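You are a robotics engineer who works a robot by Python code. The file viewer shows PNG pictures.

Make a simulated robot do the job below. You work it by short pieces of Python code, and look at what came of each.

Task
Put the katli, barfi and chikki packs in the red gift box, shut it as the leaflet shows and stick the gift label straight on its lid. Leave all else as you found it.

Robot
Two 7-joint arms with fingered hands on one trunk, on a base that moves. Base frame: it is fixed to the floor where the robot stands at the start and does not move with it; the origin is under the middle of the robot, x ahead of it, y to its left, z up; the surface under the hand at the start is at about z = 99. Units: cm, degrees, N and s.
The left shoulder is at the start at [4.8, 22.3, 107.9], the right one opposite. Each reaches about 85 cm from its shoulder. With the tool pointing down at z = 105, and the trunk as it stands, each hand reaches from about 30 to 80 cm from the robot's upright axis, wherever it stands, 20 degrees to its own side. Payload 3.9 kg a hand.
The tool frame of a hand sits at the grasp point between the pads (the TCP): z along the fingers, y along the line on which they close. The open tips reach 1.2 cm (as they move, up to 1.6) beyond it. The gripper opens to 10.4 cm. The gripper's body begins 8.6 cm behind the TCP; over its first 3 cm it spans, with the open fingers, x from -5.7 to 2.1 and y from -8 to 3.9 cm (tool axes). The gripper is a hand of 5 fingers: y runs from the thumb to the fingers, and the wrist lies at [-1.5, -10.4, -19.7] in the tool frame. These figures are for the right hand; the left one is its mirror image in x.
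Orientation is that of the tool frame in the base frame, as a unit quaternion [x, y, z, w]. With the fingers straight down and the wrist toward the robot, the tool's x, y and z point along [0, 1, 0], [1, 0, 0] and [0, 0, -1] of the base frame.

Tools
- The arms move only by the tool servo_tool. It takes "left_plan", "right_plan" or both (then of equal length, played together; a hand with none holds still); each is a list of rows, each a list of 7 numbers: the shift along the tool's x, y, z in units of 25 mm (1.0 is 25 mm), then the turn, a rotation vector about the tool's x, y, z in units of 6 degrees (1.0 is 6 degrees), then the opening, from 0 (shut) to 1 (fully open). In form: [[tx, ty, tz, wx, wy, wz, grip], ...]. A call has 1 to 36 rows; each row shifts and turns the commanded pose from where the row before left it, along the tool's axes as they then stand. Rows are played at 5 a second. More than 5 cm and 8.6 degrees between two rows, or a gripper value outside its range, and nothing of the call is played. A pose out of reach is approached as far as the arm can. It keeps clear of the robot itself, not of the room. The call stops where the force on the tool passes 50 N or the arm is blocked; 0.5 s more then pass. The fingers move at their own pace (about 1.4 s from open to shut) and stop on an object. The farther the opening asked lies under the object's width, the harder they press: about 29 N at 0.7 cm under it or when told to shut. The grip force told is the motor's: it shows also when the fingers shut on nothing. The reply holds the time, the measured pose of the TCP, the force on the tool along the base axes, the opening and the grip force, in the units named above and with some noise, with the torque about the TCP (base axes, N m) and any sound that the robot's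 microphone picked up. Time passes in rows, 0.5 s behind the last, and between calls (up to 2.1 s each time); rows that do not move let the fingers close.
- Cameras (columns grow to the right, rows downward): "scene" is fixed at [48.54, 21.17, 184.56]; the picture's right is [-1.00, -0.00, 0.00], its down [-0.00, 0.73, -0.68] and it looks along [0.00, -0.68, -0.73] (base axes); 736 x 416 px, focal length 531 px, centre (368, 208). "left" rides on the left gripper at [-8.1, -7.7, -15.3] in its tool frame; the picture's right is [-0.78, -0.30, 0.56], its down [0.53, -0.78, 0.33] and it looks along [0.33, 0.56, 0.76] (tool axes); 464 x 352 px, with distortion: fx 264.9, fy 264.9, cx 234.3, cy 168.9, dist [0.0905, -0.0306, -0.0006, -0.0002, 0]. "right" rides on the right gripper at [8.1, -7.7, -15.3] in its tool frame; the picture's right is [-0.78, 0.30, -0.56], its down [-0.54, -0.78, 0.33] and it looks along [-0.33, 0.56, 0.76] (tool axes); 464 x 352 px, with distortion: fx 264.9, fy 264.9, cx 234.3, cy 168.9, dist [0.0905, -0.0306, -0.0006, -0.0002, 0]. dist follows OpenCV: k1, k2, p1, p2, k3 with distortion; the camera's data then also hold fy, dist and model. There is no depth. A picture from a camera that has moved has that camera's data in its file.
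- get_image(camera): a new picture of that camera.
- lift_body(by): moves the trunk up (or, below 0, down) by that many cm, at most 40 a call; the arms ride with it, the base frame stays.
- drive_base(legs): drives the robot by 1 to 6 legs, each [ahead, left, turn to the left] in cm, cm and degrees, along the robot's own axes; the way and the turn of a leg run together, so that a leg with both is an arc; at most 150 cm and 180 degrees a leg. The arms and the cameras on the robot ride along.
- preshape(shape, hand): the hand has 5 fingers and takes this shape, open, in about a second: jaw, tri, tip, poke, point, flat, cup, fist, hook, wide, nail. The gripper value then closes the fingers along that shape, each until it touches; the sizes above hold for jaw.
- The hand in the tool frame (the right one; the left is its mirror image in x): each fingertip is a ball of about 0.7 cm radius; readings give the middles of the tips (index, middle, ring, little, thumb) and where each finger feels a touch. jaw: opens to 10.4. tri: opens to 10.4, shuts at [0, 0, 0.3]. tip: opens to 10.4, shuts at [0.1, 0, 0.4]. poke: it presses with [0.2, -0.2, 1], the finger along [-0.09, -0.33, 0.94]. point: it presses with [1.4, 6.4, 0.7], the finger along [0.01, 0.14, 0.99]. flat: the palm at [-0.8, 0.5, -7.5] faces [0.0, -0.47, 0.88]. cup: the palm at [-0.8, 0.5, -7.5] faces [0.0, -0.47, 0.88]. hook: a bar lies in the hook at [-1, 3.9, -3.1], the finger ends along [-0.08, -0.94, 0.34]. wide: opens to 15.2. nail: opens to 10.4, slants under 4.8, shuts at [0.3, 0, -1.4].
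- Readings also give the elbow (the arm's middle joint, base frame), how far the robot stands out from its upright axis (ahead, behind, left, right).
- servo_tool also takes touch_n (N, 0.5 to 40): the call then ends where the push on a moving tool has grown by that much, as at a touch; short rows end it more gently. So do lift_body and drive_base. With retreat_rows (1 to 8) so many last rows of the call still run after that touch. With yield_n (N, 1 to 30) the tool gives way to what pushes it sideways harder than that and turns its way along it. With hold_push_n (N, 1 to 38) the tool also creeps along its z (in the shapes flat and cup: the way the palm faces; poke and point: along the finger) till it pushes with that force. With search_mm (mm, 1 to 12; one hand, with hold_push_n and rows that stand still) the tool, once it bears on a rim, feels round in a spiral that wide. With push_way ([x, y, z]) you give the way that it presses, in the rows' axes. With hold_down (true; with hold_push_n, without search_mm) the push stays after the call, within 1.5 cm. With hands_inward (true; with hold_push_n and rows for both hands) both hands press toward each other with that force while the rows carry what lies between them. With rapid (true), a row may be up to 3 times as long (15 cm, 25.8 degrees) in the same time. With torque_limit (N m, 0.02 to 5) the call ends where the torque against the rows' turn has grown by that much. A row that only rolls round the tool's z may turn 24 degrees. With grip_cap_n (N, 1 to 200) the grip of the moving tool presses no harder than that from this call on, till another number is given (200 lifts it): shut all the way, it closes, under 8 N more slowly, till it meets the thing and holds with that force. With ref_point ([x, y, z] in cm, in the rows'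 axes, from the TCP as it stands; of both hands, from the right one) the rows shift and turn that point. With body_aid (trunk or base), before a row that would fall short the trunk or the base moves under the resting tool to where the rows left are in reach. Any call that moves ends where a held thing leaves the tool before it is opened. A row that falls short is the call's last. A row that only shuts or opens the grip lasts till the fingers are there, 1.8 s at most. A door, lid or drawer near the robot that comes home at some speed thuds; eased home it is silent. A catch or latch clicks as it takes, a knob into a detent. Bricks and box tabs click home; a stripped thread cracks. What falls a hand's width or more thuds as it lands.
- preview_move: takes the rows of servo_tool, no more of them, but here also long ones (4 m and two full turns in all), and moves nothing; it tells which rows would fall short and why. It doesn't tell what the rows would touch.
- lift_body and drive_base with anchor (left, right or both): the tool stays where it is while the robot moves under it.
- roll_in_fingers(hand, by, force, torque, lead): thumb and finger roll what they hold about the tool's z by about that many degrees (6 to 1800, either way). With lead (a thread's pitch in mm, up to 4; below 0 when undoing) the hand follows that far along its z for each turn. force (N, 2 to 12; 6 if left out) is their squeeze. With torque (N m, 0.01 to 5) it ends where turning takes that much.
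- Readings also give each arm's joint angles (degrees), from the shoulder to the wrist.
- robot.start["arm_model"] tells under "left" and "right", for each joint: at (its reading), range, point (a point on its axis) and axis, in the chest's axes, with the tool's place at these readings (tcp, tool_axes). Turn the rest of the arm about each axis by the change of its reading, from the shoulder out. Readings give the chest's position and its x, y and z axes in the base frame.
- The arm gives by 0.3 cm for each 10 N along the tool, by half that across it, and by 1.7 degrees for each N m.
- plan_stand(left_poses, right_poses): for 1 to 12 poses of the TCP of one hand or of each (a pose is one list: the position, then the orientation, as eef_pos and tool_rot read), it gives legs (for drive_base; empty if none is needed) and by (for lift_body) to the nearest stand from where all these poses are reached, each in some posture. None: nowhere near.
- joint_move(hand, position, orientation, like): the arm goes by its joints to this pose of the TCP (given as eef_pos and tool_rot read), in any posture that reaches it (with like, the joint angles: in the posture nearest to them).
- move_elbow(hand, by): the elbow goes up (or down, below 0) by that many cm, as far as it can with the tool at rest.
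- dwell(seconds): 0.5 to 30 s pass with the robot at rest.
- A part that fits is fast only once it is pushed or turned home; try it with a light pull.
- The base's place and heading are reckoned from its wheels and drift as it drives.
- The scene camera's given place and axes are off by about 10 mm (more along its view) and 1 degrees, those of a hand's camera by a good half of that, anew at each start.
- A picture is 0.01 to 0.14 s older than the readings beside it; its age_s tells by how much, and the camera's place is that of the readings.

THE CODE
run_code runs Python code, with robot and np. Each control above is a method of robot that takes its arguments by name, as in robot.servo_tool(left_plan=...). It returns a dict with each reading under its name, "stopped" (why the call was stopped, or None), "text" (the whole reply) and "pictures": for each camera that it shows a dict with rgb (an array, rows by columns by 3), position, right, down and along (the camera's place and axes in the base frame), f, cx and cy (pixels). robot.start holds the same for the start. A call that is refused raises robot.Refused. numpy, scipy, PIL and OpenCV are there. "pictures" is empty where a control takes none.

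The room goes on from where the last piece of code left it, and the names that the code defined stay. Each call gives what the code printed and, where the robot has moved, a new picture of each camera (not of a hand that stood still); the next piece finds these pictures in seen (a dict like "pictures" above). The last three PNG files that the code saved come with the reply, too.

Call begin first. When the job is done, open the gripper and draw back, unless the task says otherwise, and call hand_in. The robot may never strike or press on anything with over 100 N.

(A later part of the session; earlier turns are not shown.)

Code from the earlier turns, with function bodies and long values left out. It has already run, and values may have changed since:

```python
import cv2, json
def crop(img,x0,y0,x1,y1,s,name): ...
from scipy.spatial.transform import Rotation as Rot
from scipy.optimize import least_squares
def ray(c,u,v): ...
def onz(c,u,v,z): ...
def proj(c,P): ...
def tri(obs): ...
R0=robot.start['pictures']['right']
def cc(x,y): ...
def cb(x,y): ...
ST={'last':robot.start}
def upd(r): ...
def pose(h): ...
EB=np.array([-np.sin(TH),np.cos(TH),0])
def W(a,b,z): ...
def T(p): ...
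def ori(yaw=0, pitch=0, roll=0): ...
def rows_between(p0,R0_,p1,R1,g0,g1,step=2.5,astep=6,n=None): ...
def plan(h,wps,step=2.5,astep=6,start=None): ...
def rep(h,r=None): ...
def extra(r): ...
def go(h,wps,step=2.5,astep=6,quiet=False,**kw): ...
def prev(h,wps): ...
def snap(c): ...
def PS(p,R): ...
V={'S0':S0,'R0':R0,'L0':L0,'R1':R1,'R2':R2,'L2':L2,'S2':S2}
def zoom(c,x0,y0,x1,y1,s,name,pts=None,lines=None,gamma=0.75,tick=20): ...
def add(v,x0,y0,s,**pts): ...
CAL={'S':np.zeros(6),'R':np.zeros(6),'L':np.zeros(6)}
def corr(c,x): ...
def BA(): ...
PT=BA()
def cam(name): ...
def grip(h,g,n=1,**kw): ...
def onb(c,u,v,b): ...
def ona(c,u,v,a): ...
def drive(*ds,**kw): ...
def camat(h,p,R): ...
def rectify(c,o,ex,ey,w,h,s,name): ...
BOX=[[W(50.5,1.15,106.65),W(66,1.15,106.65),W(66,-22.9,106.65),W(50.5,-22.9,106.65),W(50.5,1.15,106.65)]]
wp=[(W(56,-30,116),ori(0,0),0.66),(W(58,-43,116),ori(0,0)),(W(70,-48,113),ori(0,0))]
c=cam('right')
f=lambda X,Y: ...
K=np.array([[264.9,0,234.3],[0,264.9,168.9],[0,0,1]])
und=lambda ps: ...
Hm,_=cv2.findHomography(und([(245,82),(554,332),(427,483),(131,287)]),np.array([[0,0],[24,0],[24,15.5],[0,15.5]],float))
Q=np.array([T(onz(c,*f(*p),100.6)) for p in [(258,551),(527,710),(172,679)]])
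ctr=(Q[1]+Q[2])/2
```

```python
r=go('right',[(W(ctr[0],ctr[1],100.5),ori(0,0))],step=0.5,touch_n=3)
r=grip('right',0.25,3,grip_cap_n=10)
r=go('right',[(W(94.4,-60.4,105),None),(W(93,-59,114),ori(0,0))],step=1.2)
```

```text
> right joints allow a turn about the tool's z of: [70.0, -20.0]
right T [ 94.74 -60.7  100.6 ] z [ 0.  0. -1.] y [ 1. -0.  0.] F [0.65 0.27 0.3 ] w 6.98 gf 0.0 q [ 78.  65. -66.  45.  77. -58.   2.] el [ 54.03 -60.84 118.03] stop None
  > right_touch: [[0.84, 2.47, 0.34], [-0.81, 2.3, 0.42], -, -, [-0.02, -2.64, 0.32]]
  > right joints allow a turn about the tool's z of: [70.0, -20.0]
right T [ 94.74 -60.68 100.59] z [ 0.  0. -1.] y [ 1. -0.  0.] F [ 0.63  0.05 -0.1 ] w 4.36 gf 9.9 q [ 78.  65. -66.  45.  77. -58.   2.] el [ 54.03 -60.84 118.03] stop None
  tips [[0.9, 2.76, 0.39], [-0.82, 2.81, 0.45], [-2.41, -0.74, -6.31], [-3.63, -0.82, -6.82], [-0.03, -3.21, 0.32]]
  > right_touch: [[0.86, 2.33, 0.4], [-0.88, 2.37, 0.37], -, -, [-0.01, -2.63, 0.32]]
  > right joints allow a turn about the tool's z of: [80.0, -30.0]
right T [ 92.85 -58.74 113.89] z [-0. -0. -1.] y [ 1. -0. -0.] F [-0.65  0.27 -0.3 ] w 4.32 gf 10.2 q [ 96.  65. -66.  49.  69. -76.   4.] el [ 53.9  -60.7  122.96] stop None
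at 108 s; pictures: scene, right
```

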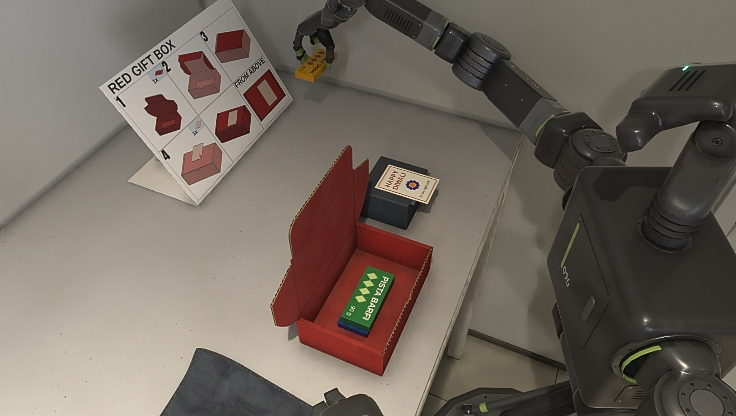

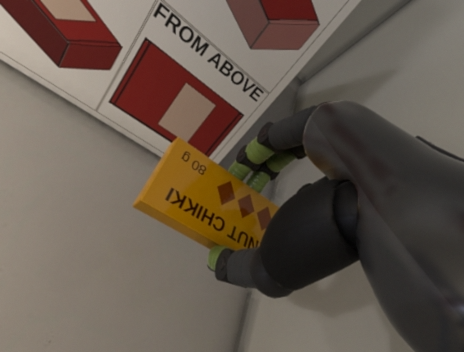

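```python
r=drive((-20,9.5))
r=go('right',[(W(62,-43,114),ori(0,0)),(W(56,-37,114),ori(0,0)),(W(56,-10.9,113),ori(0,0))],step=2)
c=cam('right')
zoom(c,0,0,464,352,3,'a.png',lines=BOX)
```

```text
> right_touch: [[0.91, 2.41, 0.37], [-0.76, 2.4, 0.4], -, -, [-0.02, -2.61, 0.31]]
robot [ -1.25 -10.21   0.  ] 0.1
right T [ 73.07 -49.52 113.96] z [-0. -0. -1.] y [ 1. -0. -0.] F [ 0.24  0.97 -1.1 ] w 4.26 gf 9.8 q [ 96.  65. -66.  49.  69. -76.   4.] el [ 34.49 -50.89 122.97] stop None
left T [ 24.41  29.29 120.24] z [ 0. -0. -1.] y [ 0.77 -0.64  0.  ] F [-0.06 -0.89  0.  ] w 10.39 gf 0.1 q [ 87.  65. -47. 105. 111. -92. -16.] el [ -5.96  43.14 121.05] stop None
  > right_touch: [[0.9, 2.35, 0.37], [-0.77, 2.41, 0.43], -, -, [0.04, -2.65, 0.26]]
  > right joints allow a turn about the tool's z of: [110.0, -150.0]
right T [ 56.05 -11.01 113.14] z [-0. -0. -1.] y [ 1. -0. -0.] F [-0.05  0.63 -0.2 ] w 4.26 gf 10.1 q [  93.   44.  -71.  102.   58. -102.   72.] el [ 39.8  -40.32 122.57] stop None
at 117 s; pictures: scene, right, left, a.png
```

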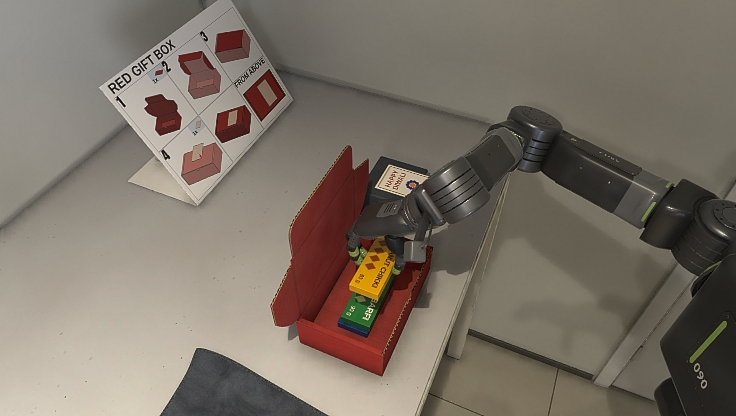

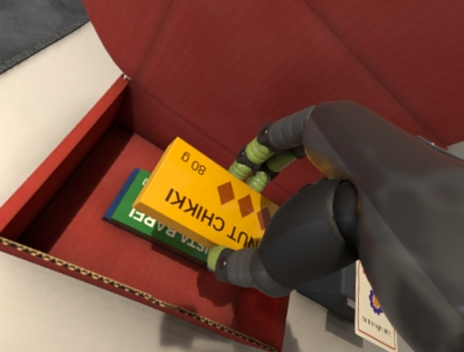

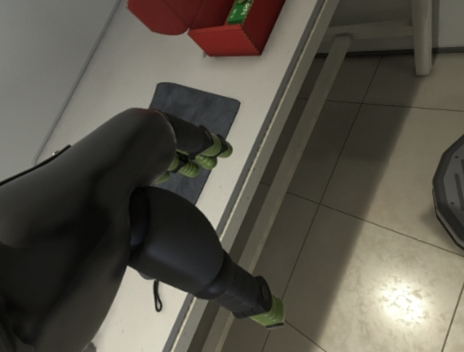

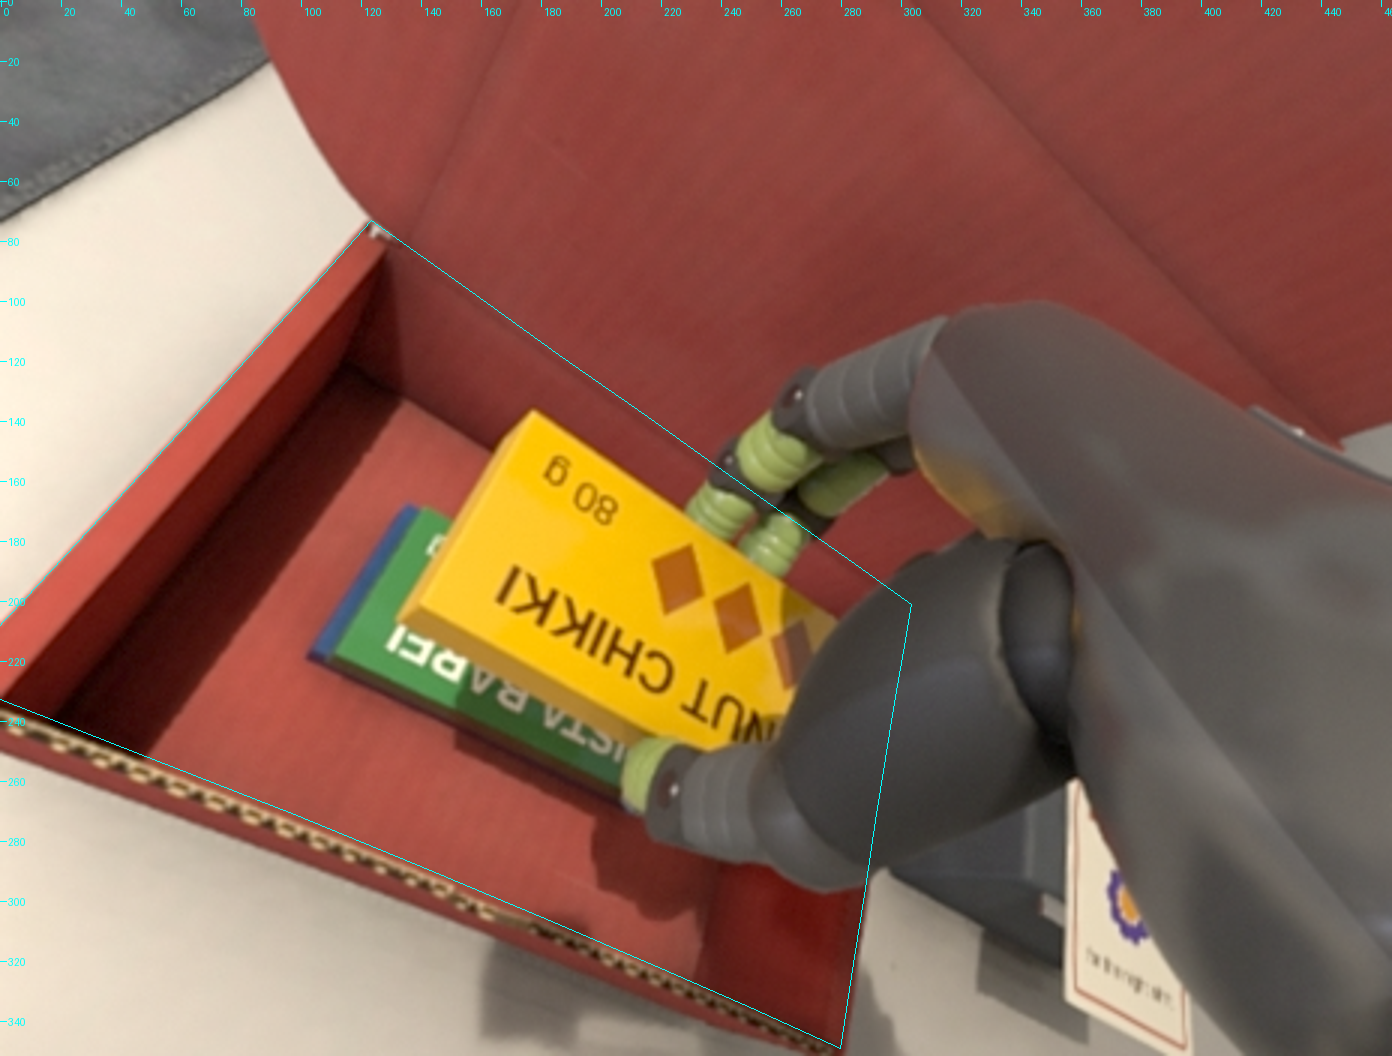

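```python
r=go('right',[(W(58.0,-10.9,110),ori(0,0)),(W(58.0,-10.9,105.3),ori(0,0))],step=0.8,touch_n=3)
if not r['stopped']: r=go('right',[(W(58.0,-10.9,103),ori(0,0))],step=0.25,touch_n=2.5)
if r['stopped'] and pose('right')[0][2]<104.6:
    r=grip('right',0.58,2)
    r=go('right',[(W(57.9,-10.9,108),None),(W(54,-10.9,116),None),(W(48,-12,118),None)],step=1.2)
```

```text
> right_touch: [[0.86, 2.39, 0.38], [-0.81, 2.34, 0.35], -, -, [0.01, -2.59, 0.25]]
  > right joints allow a turn about the tool's z of: [120.0, -160.0]
right T [ 58.03 -10.76 105.26] z [-0. -0. -1.] y [ 1. -0. -0.] F [ 0.33  0.25 -0.7 ] w 4.26 gf 10.2 q [ 86.  45. -75. 102.  52. -93.  74.] el [ 39.82 -40.9  119.34] stop None
  > right_touch: [[0.9, 2.42, 0.42], [-0.79, 2.46, 0.37], -, -, [-0.03, -2.58, 0.28]]
  > right joints allow a turn about the tool's z of: [130.0, -160.0]
  > stopped in row 8 (right hand): the force on the tool changed by as much as was asked; the commanded pose now lies on the row's line, as far along as the tool got
right T [ 58.03 -10.79 104.08] z [ 0. -0. -1.] y [1.   0.01 0.  ] F [-0.45  0.57  0.7 ] w 4.26 gf 9.9 q [ 84.  46. -76. 102.  51. -91.  75.] el [ 39.81 -41.29 118.67] stop stopped in row 8 (right hand): the force on the tool changed by as much as was asked; the commanded pose now lies on the row's line, as far along as the tool got
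  > right joints allow a turn about the tool's z of: [130.0, -160.0]
right T [ 58.06 -10.81 104.03] z [ 0. -0. -1.] y [1.   0.01 0.  ] F [-0.22  0.78 -0.5 ] w 6.08 gf 0.1 q [ 84.  46. -76. 102.  51. -91.  75.] el [ 39.81 -41.29 118.67] stop None
  tips [[0.89, 3.67, 0.46], [-0.75, 3.71, 0.36], [-2.47, -0.66, -5.63], [-3.55, -0.82, -6.27], [0.01, -3.77, 0.3]]
  > right joints allow a turn about the tool's z of: [120.0, -220.0]
right T [ 47.93 -12.11 117.91] z [ 0.01  0.   -1.  ] y [1.   0.01 0.01] F [ 0.62 -0.18  0.7 ] w 6.08 gf 0.1 q [ 108.   47.  -77.  115.   73. -107.   84.] el [ 38.21 -42.58 128.09] stop None
at 128 s; pictures: scene, right
```

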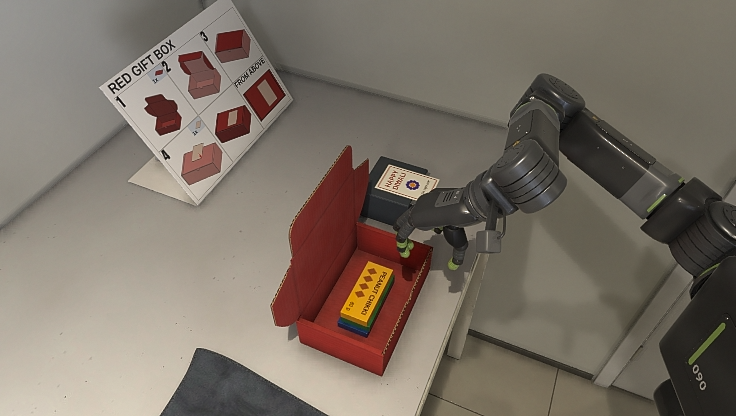

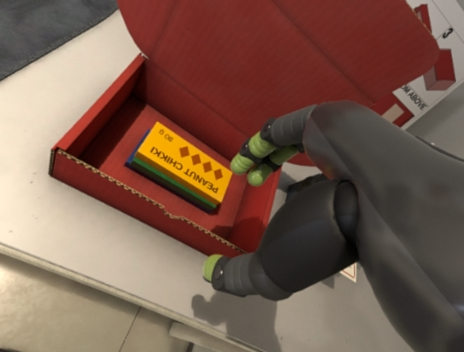

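```python
r=go('right',[(W(48,-14,120),ori(20,20),1.0)])
r=drive((3.5,-0.7,-22.8))
r=upd(robot.preshape(shape='tri',hand='left'))
r=go('left',[(W(45,6,124),ori(-40,20),1.0)])
```

```text
> right joints allow a turn about the tool's z of: [120.0, -230.0]
right T [ 48.05 -14.07 120.01] z [ 0.31  0.11 -0.94] y [0.89 0.32 0.33] F [-0.37 -0.15  0.3 ] w 9.51 gf 0.1 q [106.  62. -75. 132.  60. -88.  70.] el [ 34.62 -49.62 126.45] stop None
robot [  1.86 -11.83   0.  ] -21.8
right T [ 46.21 -33.7  120.03] z [ 0.34 -0.02 -0.94] y [ 0.94 -0.05  0.34] F [-0.02 -0.22 -0.2 ] w 9.48 gf 0.0 q [106.  62. -75. 132.  60. -88.  70.] el [ 20.51 -61.78 126.15] stop None
left T [ 40.8   15.49 120.12] z [ 0.  0. -1.] y [ 0.47 -0.89  0.  ] F [ 0.38  0.38 -0.2 ] w 10.39 gf 0.0 q [ 84.  64. -45. 105. 110. -93. -16.] el [ 18.2   39.78 121.05] stop None
  > left joints allow a turn about the tool's z of: [180.0, -180.0]
left T [ 44.87   5.88 124.04] z [ 0.26 -0.21 -0.94] y [ 0.72 -0.6   0.34] F [-0.17  0.15 -0.3 ] w 10.21 gf 0.1 q [ 86.  59. -44. 118.  89. -73.  20.] el [ 20.73  38.31 120.62] stop None
at 134 s; pictures: scene, right, left
```

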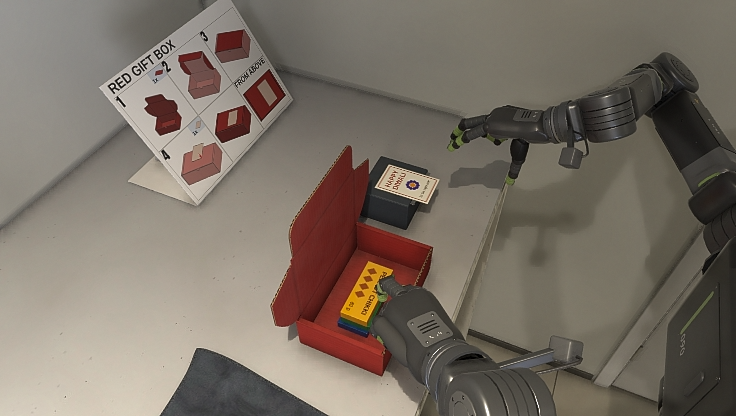

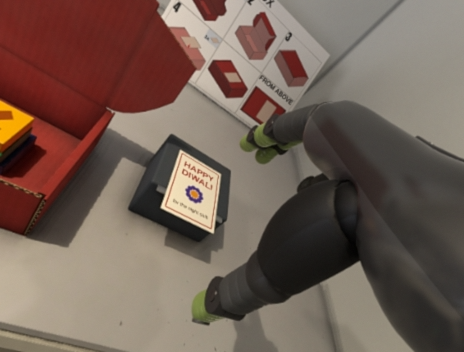

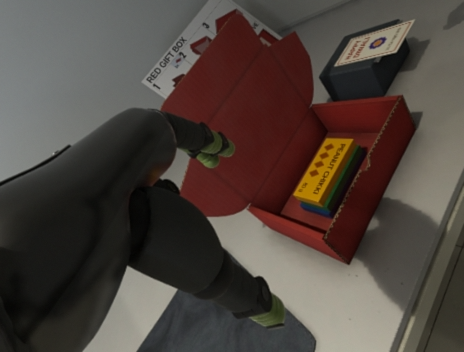

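```python
V['R5']=snap('right');V['L5']=snap('left')
zoom(corr(V['R5'],CAL['R']),0,20,340,260,4,'a.png',pts=list(PT.values()))
zoom(corr(V['L5'],CAL['L']),160,0,440,280,4,'b.png',pts=list(PT.values()))
```

```text
at 137 s; pictures: a.png, b.png
```

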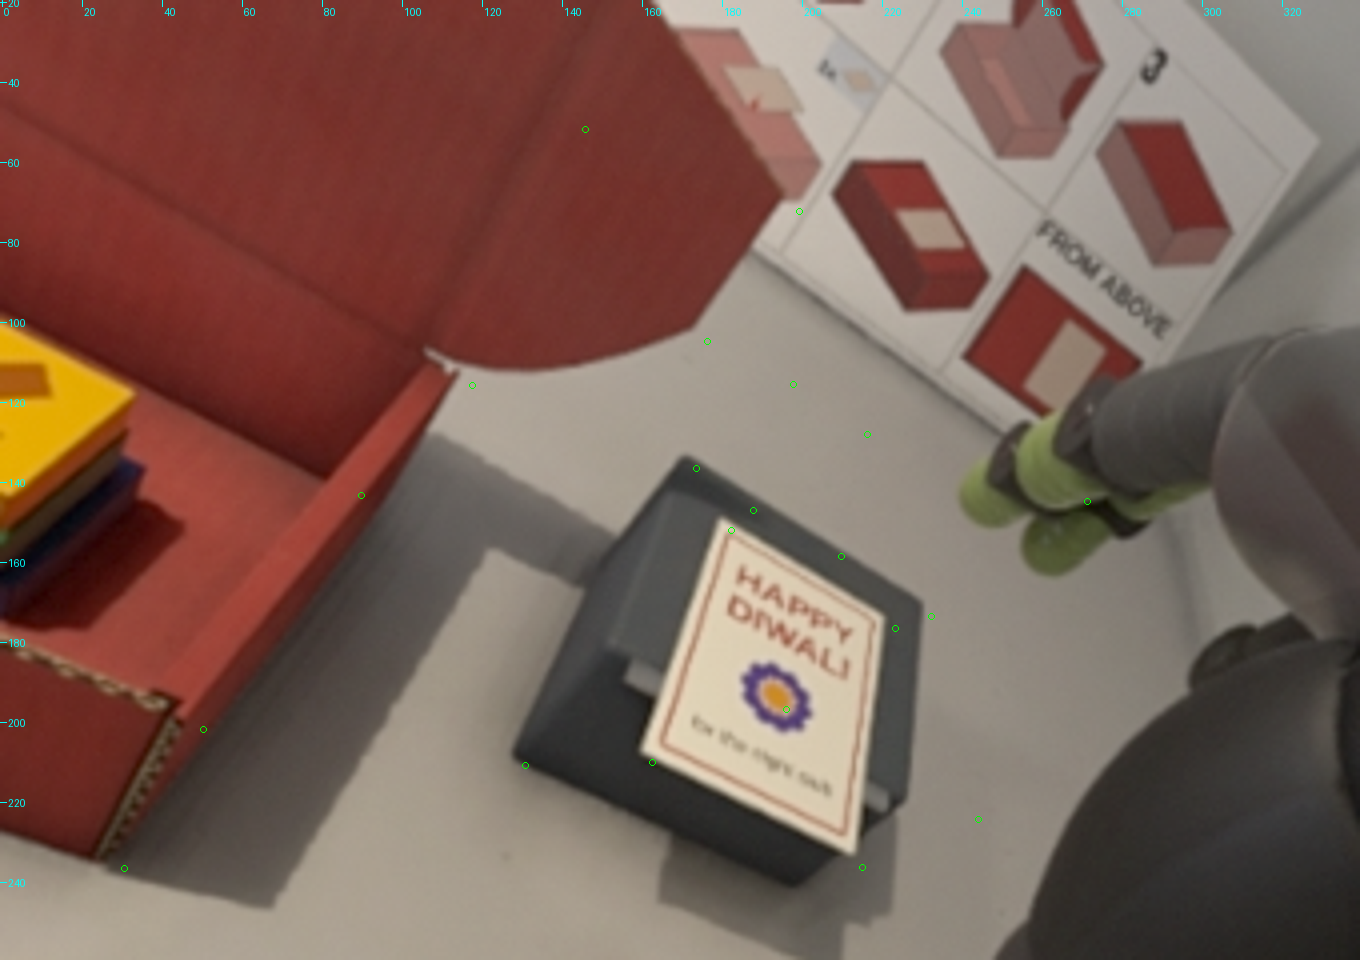

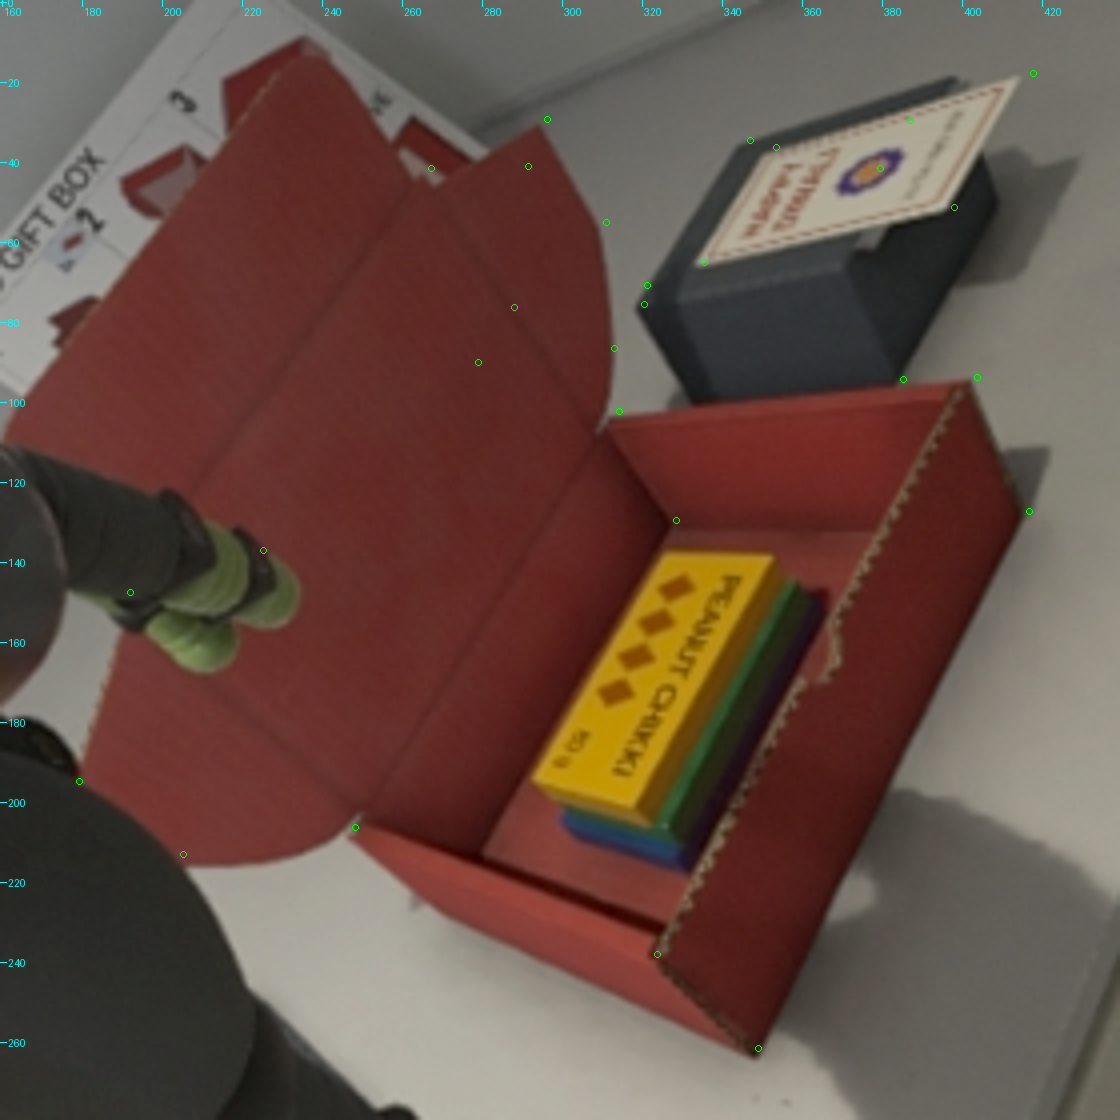

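```python
G={'x':np.zeros(3)}   # reported -> room: dx,dy,dyaw(deg) about a pivot
PIV=W(58,-11,0)
def GRot(x=None): return Rot.from_euler('z',(G['x'] if x is None else x)[2],degrees=True)
def Gp(p,x=None):
    x=G['x'] if x is None else x
    return GRot(x).apply(np.array(p,float)-PIV)+PIV+[x[0],x[1],0]
def Gc(c,x=None):
    R=GRot(x); return {**c,'position':Gp(c['position'],x),'right':R.apply(c['right']),'down':R.apply(c['down']),'along':R.apply(c['along'])}
def fitG(obs):
    def res(x): return np.concatenate([proj(Gc(corr(V[v],CAL[v[0]]),x),PT[n])[0]-[u,w] for v,n,u,w in obs])
    s=least_squares(res,G['x'],loss='soft_l1');G['x']=s.x;print('G',s.x,T([s.x[0],s.x[1],0]),'rms',np.sqrt((s.fun**2).mean()));print(s.fun.reshape(-1,2).T)
def picks(v,x0,y0,s,**pts): return [(v,n,x0+X/s-.5,y0+Y/s-.5) for n,(X,Y) in pts.items()]
o=picks('R5',0,20,4,lab_BL=(721,517),lab_BR=(885,616),lab_FR=(854,854),lab_FL=(640,750),flower=(776,697),disp_FLb=(513,753),disp_BLt=(686,456),disp_BRt=(923,603),box_BRt=(459,370),box_FRb=(104,862),flapR_tip=(786,195),flapR_2=(695,327))
o+=picks('L5',160,0,4,lab_BL=(695,266),lab_FL=(946,210),lab_FR=(1021,76),flower=(870,172),box_FRt=(971,380),box_FRb=(1024,515),box_FLb=(756,1058),box_BLt=(348,836),flapR_tip=(540,125),flapR_2=(599,228))
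fitG(o)
def pose(h):
    r=ST['last']; return Gp(r[h+'_eef_pos']),GRot()*Rot.from_quat(r[h+'_tool_rot'])
def cam(name):
    c=corr(snap(name),CAL[name[0].upper()]); return c if name=='scene' else Gc(c)
BX=dict(a=58.25,b=-10.88,yaw=0.,th=90.,L=0.,R=0.,F=0.)
ZT=106.65
def bx(u,v,z,B=None):
    B=B or BX;c,s=np.cos(np.radians(B['yaw'])),np.sin(np.radians(B['yaw']))
    return W(B['a']+c*u-s*v,B['b']+s*u+c*v,z)
def lidpt(s,v,n,B=None):
    # s along the lid from the hinge, v to the left, n inward (toward the box's inside)
    B=B or BX;t=np.radians(B['th'])
    return bx(7.65-s*np.cos(t)-n*np.sin(t),v,ZT+s*np.sin(t)-n*np.cos(t),B)
def sidept(side,s,w,B=None,phi=None):
    B=B or BX;sg=1 if side=='L' else -1;p=np.radians(B[side] if phi is None else phi)
    return lidpt(s,sg*(10.6+w*np.cos(p)),w*np.sin(p),B)
def tuckpt(v,w,B=None,phi=None):
    B=B or BX;p=np.radians(B['F'] if phi is None else phi)
    return lidpt(15.0+w*np.cos(p),v,w*np.sin(p),B)
def wire(B=None):
    B={**BX,**(B or {})};Ls=[]
    for z in (99.1,ZT): Ls.append([bx(u,v,z,B) for u,v in [(-7.75,12.03),(7.75,12.03),(7.75,-12.03),(-7.75,-12.03),(-7.75,12.03)]])
    Ls.append([lidpt(s,v,0,B) for s,v in [(0,10.7),(15,10.7),(15,-10.7),(0,-10.7)]])
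    for sd in 'LR': Ls.append([sidept(sd,s,w,B) for s,w in [(0.3,0),(0.9,2),(2.4,3.9),(4.4,5.4),(6.7,6.65),(12.2,6.65),(14.6,0)]])
    Ls.append([tuckpt(v,w,B) for v,w in [(10.4,0),(10.4,5),(9.9,6.4),(8.4,7.1),(-8.4,7.1),(-9.9,6.4),(-10.4,5),(-10.4,0)]])
    return Ls
def show(B=None,cams=('scene','left','right'),model=True):
    global CS
    CS={}
    for n,fn in zip(cams,('a.png','b.png','c.png')):
        c=cam(n);CS[n]=c
        if n=='scene': zoom(c,250,130,470,390,4,fn,lines=wire(B) if model else None)
        else: zoom(c,0,0,464,352,3,fn,lines=wire(B) if model else None)
show(cams=('scene','left'))
```

```text
G [-0.16 -0.4  -0.61] [ 0.01 -0.43  0.  ] rms 0.7666028776703279
[[-0.16  0.26 -0.2   0.67  0.15  0.63 -0.08 -0.22 -0.04  2.08 -0.17 -0.07  0.24 -0.37  0.07  0.15 -0.26 -0.47  0.37  0.79 -0.36 -0.2 ]
 [ 0.73  0.46  0.14  0.37  0.19  0.64  0.4   0.7   1.21 -0.63  0.81  0.59  1.25  1.53  1.67  1.37  1.42  0.88  0.33  0.5   1.2   1.  ]]
at 139 s; pictures: a.png, b.png
```

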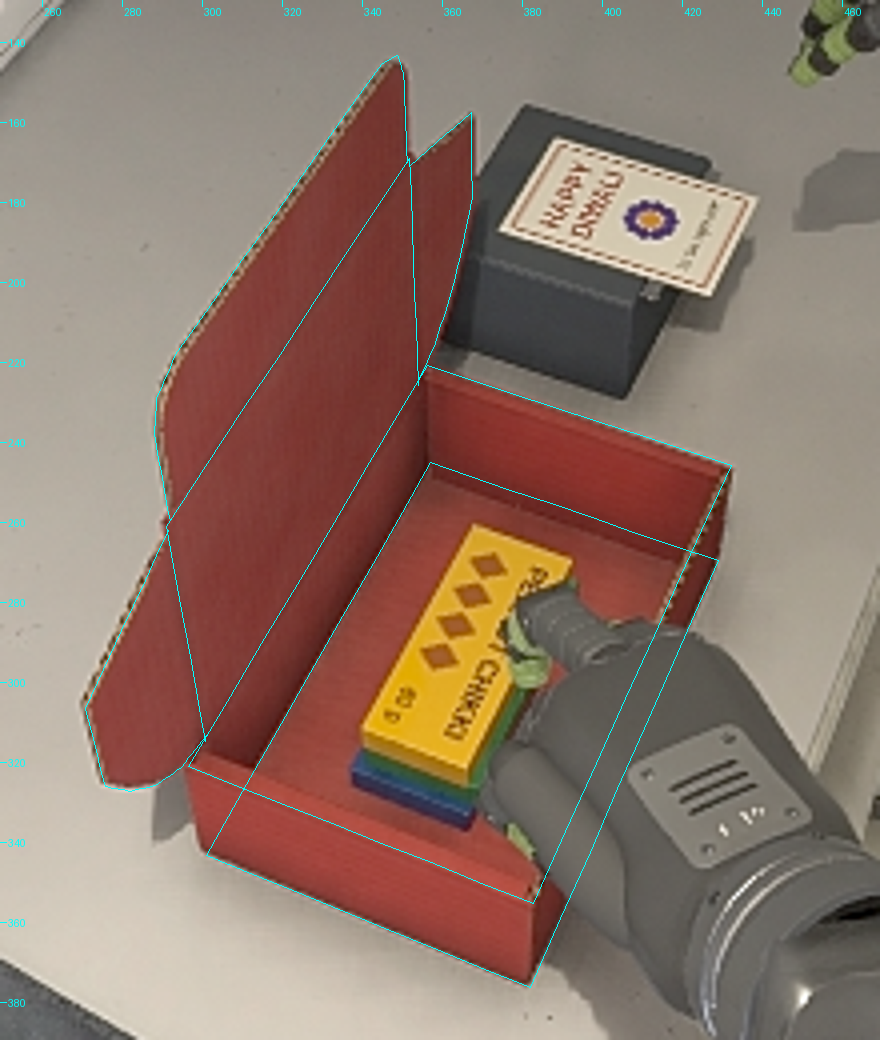

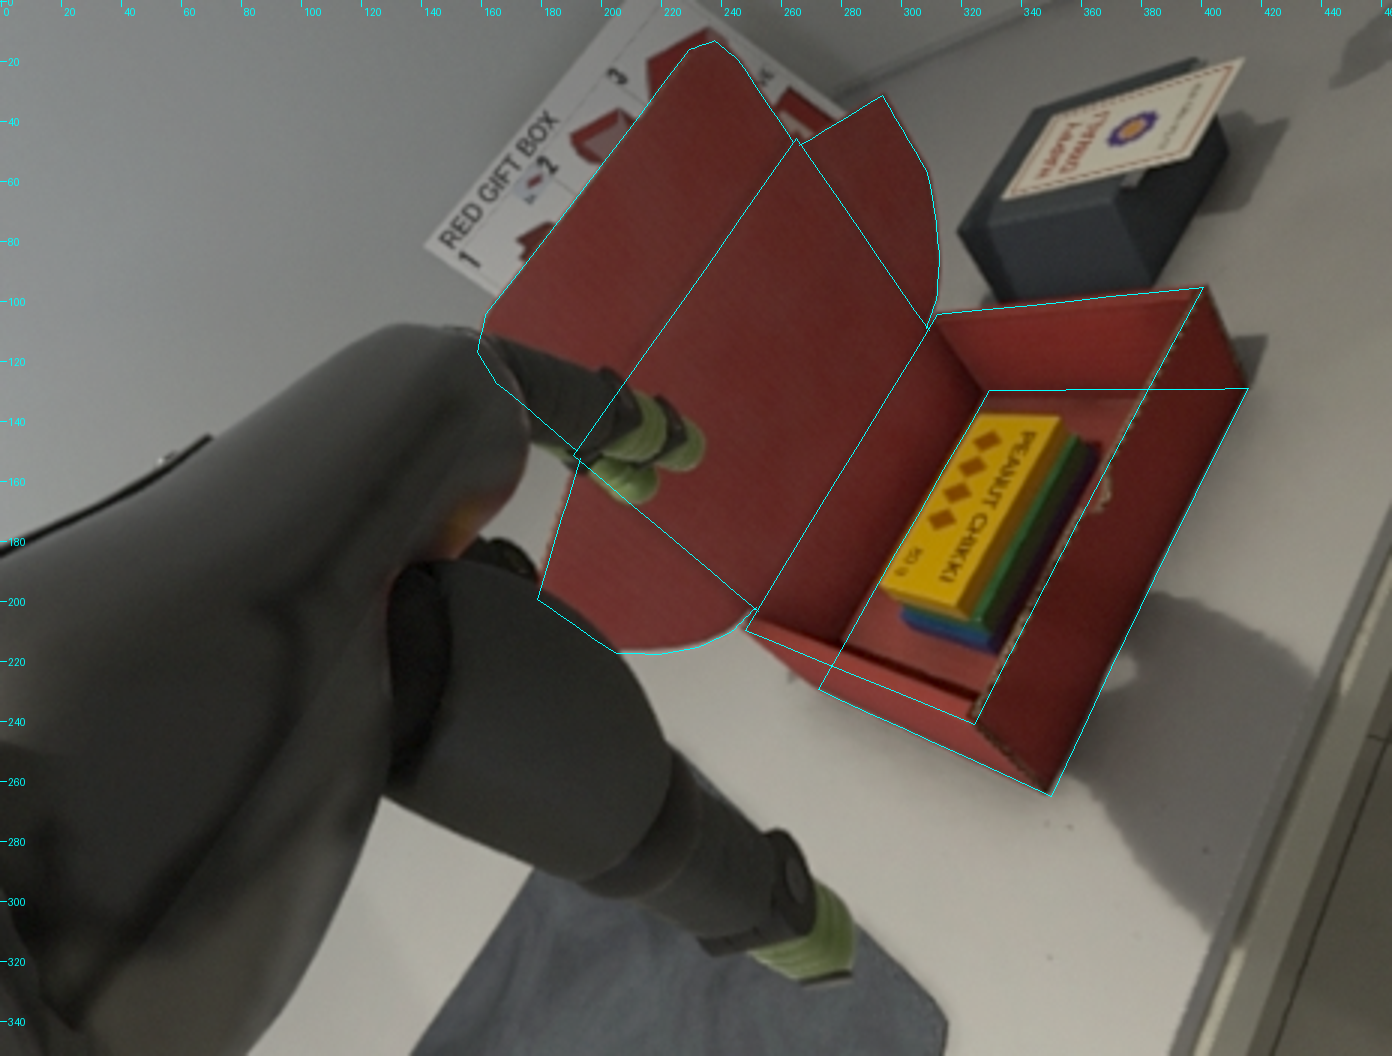

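```python
def oz(z,y):
    z=W(*z);z/=np.linalg.norm(z);y=W(*y);y=y-z*(y@z);y/=np.linalg.norm(y)
    return Rot.from_matrix(np.array([np.cross(y,z),y,z]).T)
def at(pt,R,off): return np.array(pt)-R.apply(off)
def flapball(side,s,w,phi,gap=0.85,B=None):
    B=B or BX;sg=1 if side=='L' else -1;p=np.radians(phi)
    return lidpt(s,sg*(10.6+w*np.cos(p)+gap*np.sin(p)),w*np.sin(p)-gap*np.cos(p),B)
TIP=np.array([0,5.8,0.35])
RR=oz((0,np.cos(np.radians(18)),-np.sin(np.radians(18))),(1,0,0))
p_start=at(flapball('R',8,5.3,0,gap=2.2),RR,TIP)
print(T(p_start))
wp=[(W(54,-35,119),ori(50,35),1.0),(p_start-EB*7,RR),(p_start,RR)]
prev('right',wp+[(at(flapball('R',8,5.3,f_),RR,TIP),RR) for f_ in (30,60,90,135)])
r=go('right',wp[:2]);r=go('right',wp[2:],step=1.2)
print(r['right_fingertips'])
```

```text
[ 62.3  -27.11 114.76]
every row is in reach
right fingertips at the last pose, as now bent (base frame): [[50.1, -40.1, 115.4], [50.0, -40.5, 113.8], [41.5, -43.8, 114.1], [41.1, -44.6, 113.2], [39.0, -36.1, 114.7]]
  > right joints allow a turn about the tool's z of: [100.0, -80.0]
right T [ 62.35 -34.08 114.71] z [-0.    0.95 -0.31] y [ 1.  0. -0.] F [-0.67  0.05  0.9 ] w 9.48 gf 0.0 q [ 80.  58. -74.  76. 143. -39.  16.] el [ 23.12 -60.56 117.21] stop None
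  > right joints allow a turn about the tool's z of: [110.0, -90.0]
right T [ 62.25 -27.16 114.76] z [-0.    0.95 -0.31] y [1. 0. 0.] F [-0.31 -0.56  0.2 ] w 9.48 gf 0.0 q [ 82.  54. -78.  83. 136. -29.  25.] el [ 24.77 -59.03 117.7 ] stop None
[[0.96, 5.92, 0.29], [-0.78, 5.95, 0.38], [-2.47, -0.66, -5.63], [-3.55, -0.82, -6.27], [0.03, -5.91, 0.13]]
at 149 s; pictures: scene, right
```

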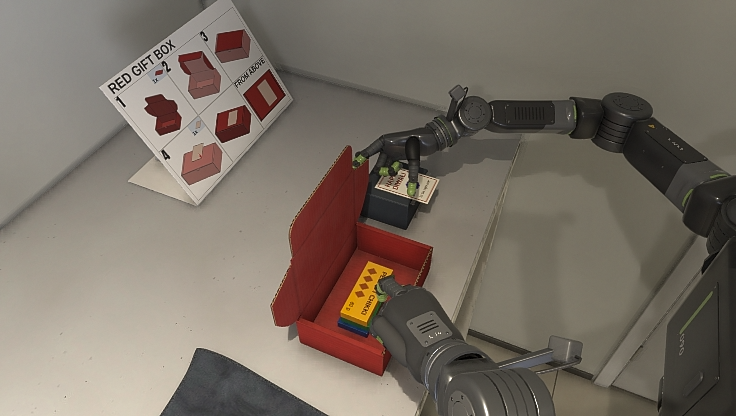

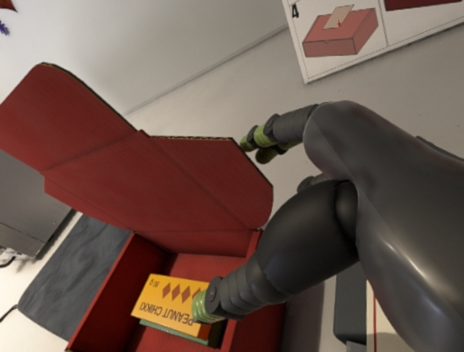

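```python
wp=[(at(flapball('R',8,5.3,f_),RR,TIP),RR) for f_ in range(0,41,8)]
r=go('right',wp,step=0.8,touch_n=4)
show(dict(R=40))
```

```text
> right_touch: [[0.69, 4.38, 0.61], -, -, -, -]
  > right joints allow a turn about the tool's z of: [140.0, -120.0]
right T [ 57.37 -26.27 114.78] z [-0.    0.95 -0.3 ] y [ 1.  0. -0.] F [ 0.93 -0.15  0.4 ] w 9.43 gf 0.1 q [ 85.  61. -84.  97. 134. -22.  31.] el [ 21.65 -61.44 119.14] stop None
at 156 s; pictures: scene, right, a.png, b.png, c.png
```

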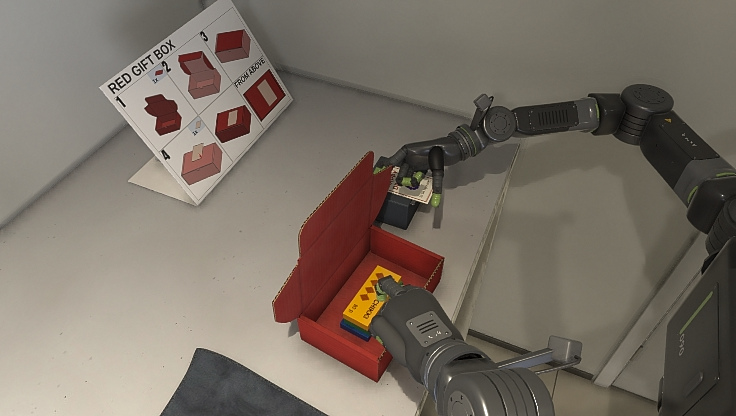

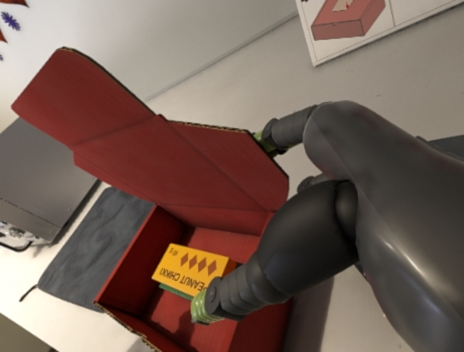

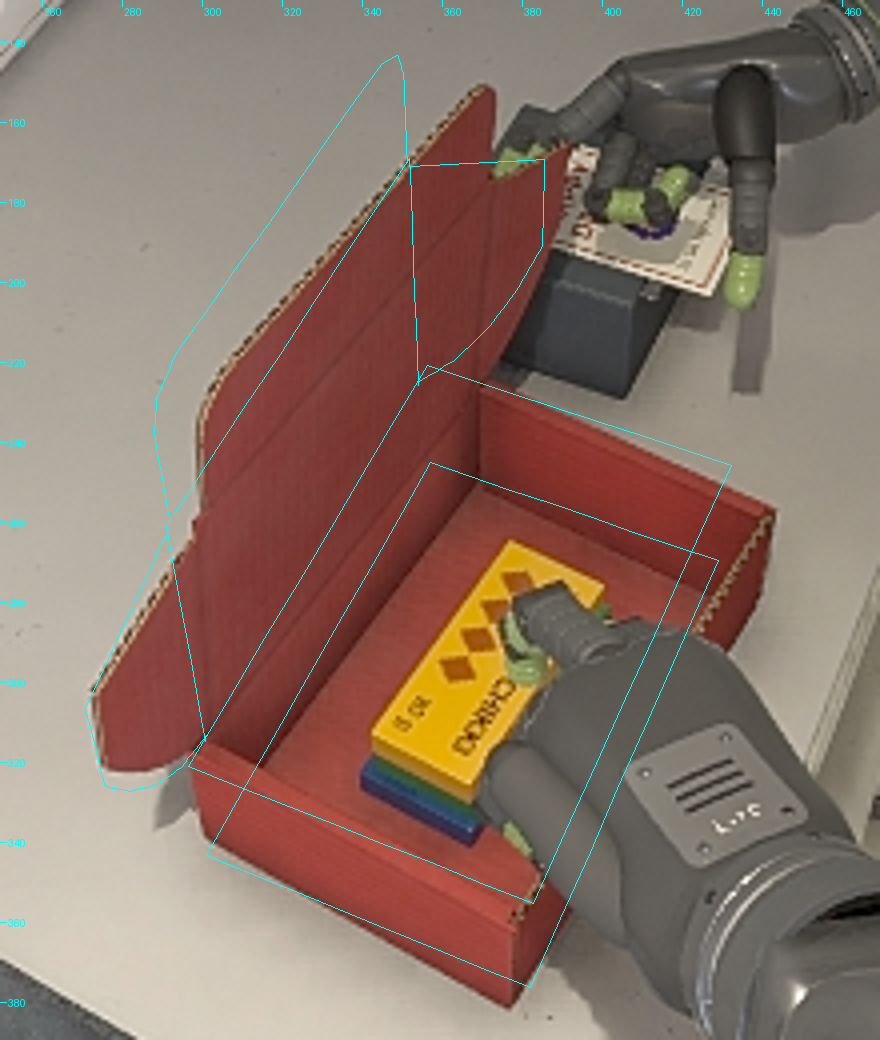

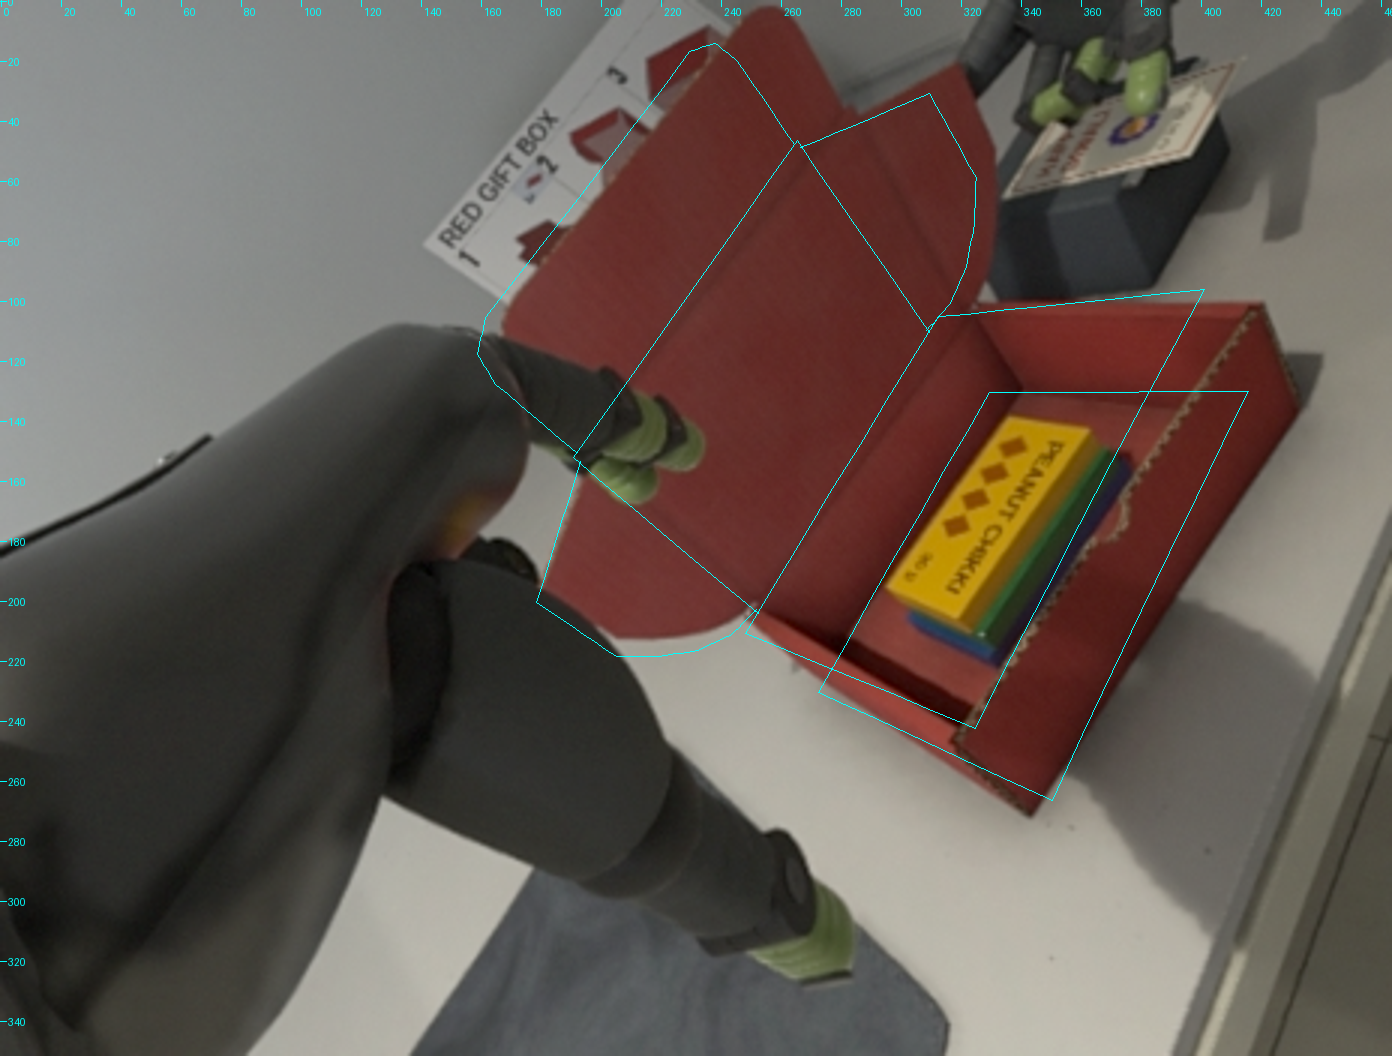

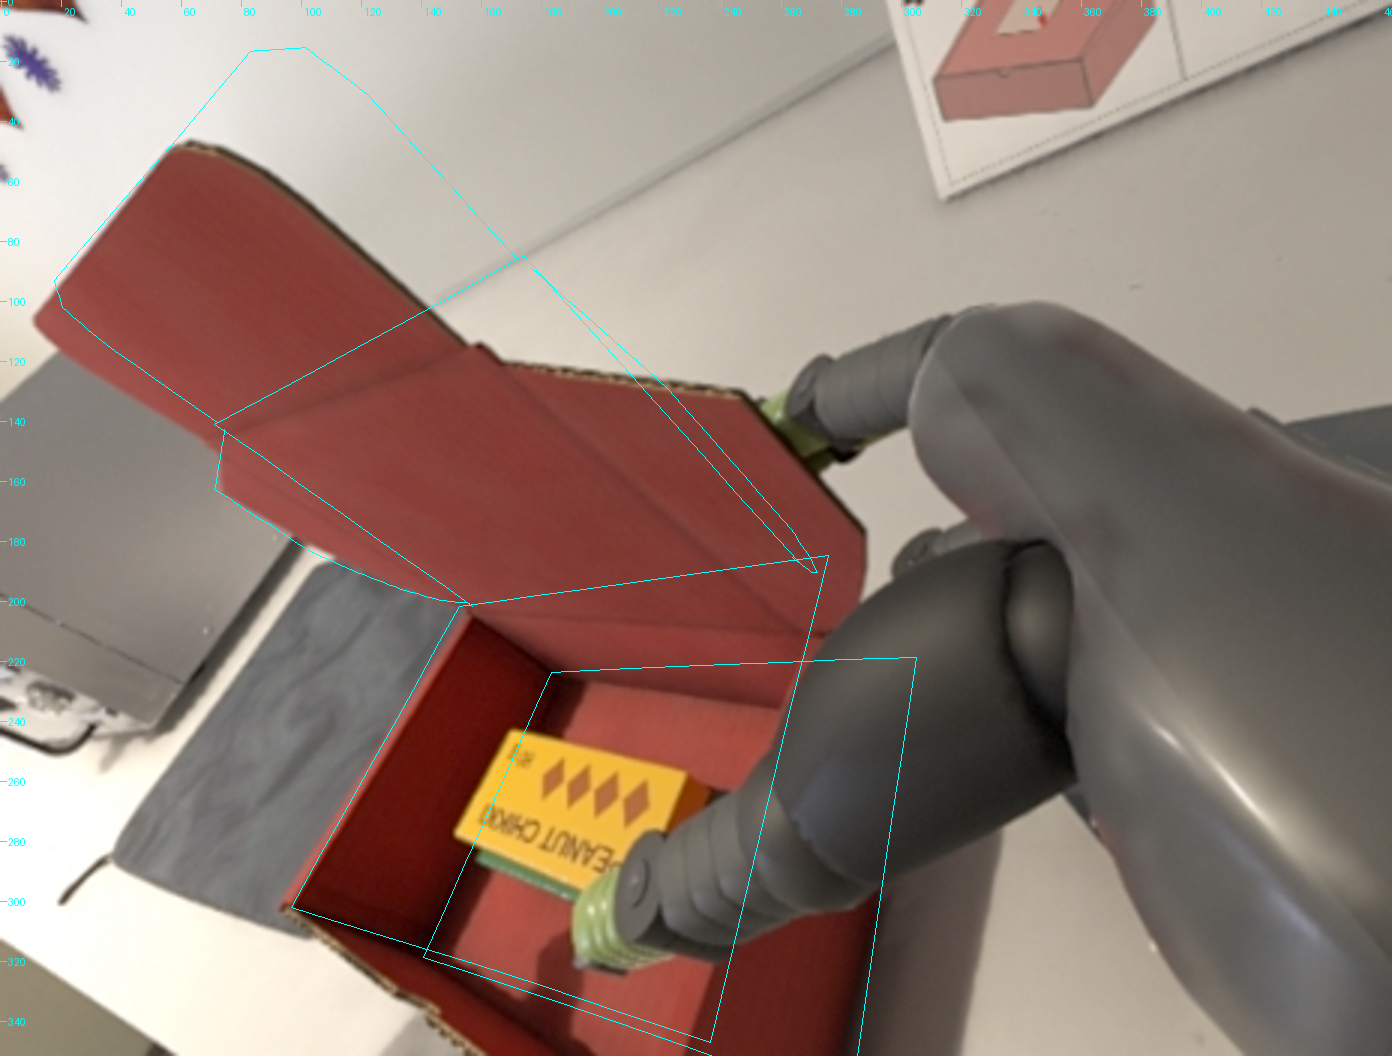

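```python
def keypts(B):
    d={}
    for n,(u,v) in dict(FL=(-7.75,12.03),FR=(-7.75,-12.03),BL=(7.75,12.03),BR=(7.75,-12.03)).items():
        d[n+'t']=bx(u,v,ZT,B);d[n+'b']=bx(u,v,99.15,B)
    d['lidL']=lidpt(15.05,10.75,0,B);d['lidR']=lidpt(15.05,-10.75,0,B)
    for sd in 'LR':
        d[sd+'1']=sidept(sd,12.2,6.65,B);d[sd+'2']=sidept(sd,6.7,6.65,B)
    d['TL']=tuckpt(9.85,6.45,B);d['TR']=tuckpt(-9.85,6.45,B)
    return d
ZP={'scene':(250,130,4),'left':(0,0,3),'right':(0,0,3)}
def fitB(free=('a','b','yaw','th','L','R','F'),init=None,keep=True,**views):
    B0={**BX,**(init or {})}
    def res(x):
        B={**B0,**dict(zip(free,x))};k=keypts(B);r=[]
        for n,pts in views.items():
            x0,y0,s=ZP[n]
            for m,(X,Y) in pts.items(): r.append(proj(CS[n],k[m])[0]-[x0+X/s-.5,y0+Y/s-.5])
        return np.concatenate(r+[(x-[B0[f] for f in free])*0.01])
    s=least_squares(res,[B0[f] for f in free],loss='soft_l1')
    B={**B0,**dict(zip(free,map(float,s.x)))}
    print({k:round(v,1) for k,v in B.items()},'res',np.round(np.linalg.norm(s.fun[:-len(free)].reshape(-1,2),axis=1),1))
    if keep: BX.update(B)
    return B
fitB(scene=dict(FRt=(776,511),FLb=(511,1008),FLt=(513,922),BLt=(192,748),BLb=(204,836),R1=(571,143),L1=(90,697),L2=(100,768),lidL=(192,522)),
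     left=dict(FRt=(1264,303),FRb=(1300,408),FLb=(1032,817),R1=(960,64),R2=(996,152),lidR=(853,106)),
     right=dict(lidR=(480,344),R1=(742,392),R2=(865,530),lidL=(205,440),FLt=(281,908)));
```

```text
{'a': 57.0, 'b': -10.7, 'yaw': -7.3, 'th': 85.5, 'L': -1.8, 'R': 4.7, 'F': 0.0} res [1.9 0.4 0.4 0.4 1.6 1.8 2.2 1.6 2.1 1.7 1.1 0.8 0.3 0.6 1.9 1.8 4.1 2.6 0.4 4.6]
at 156 s; pictures: none, as the robot has not moved
```

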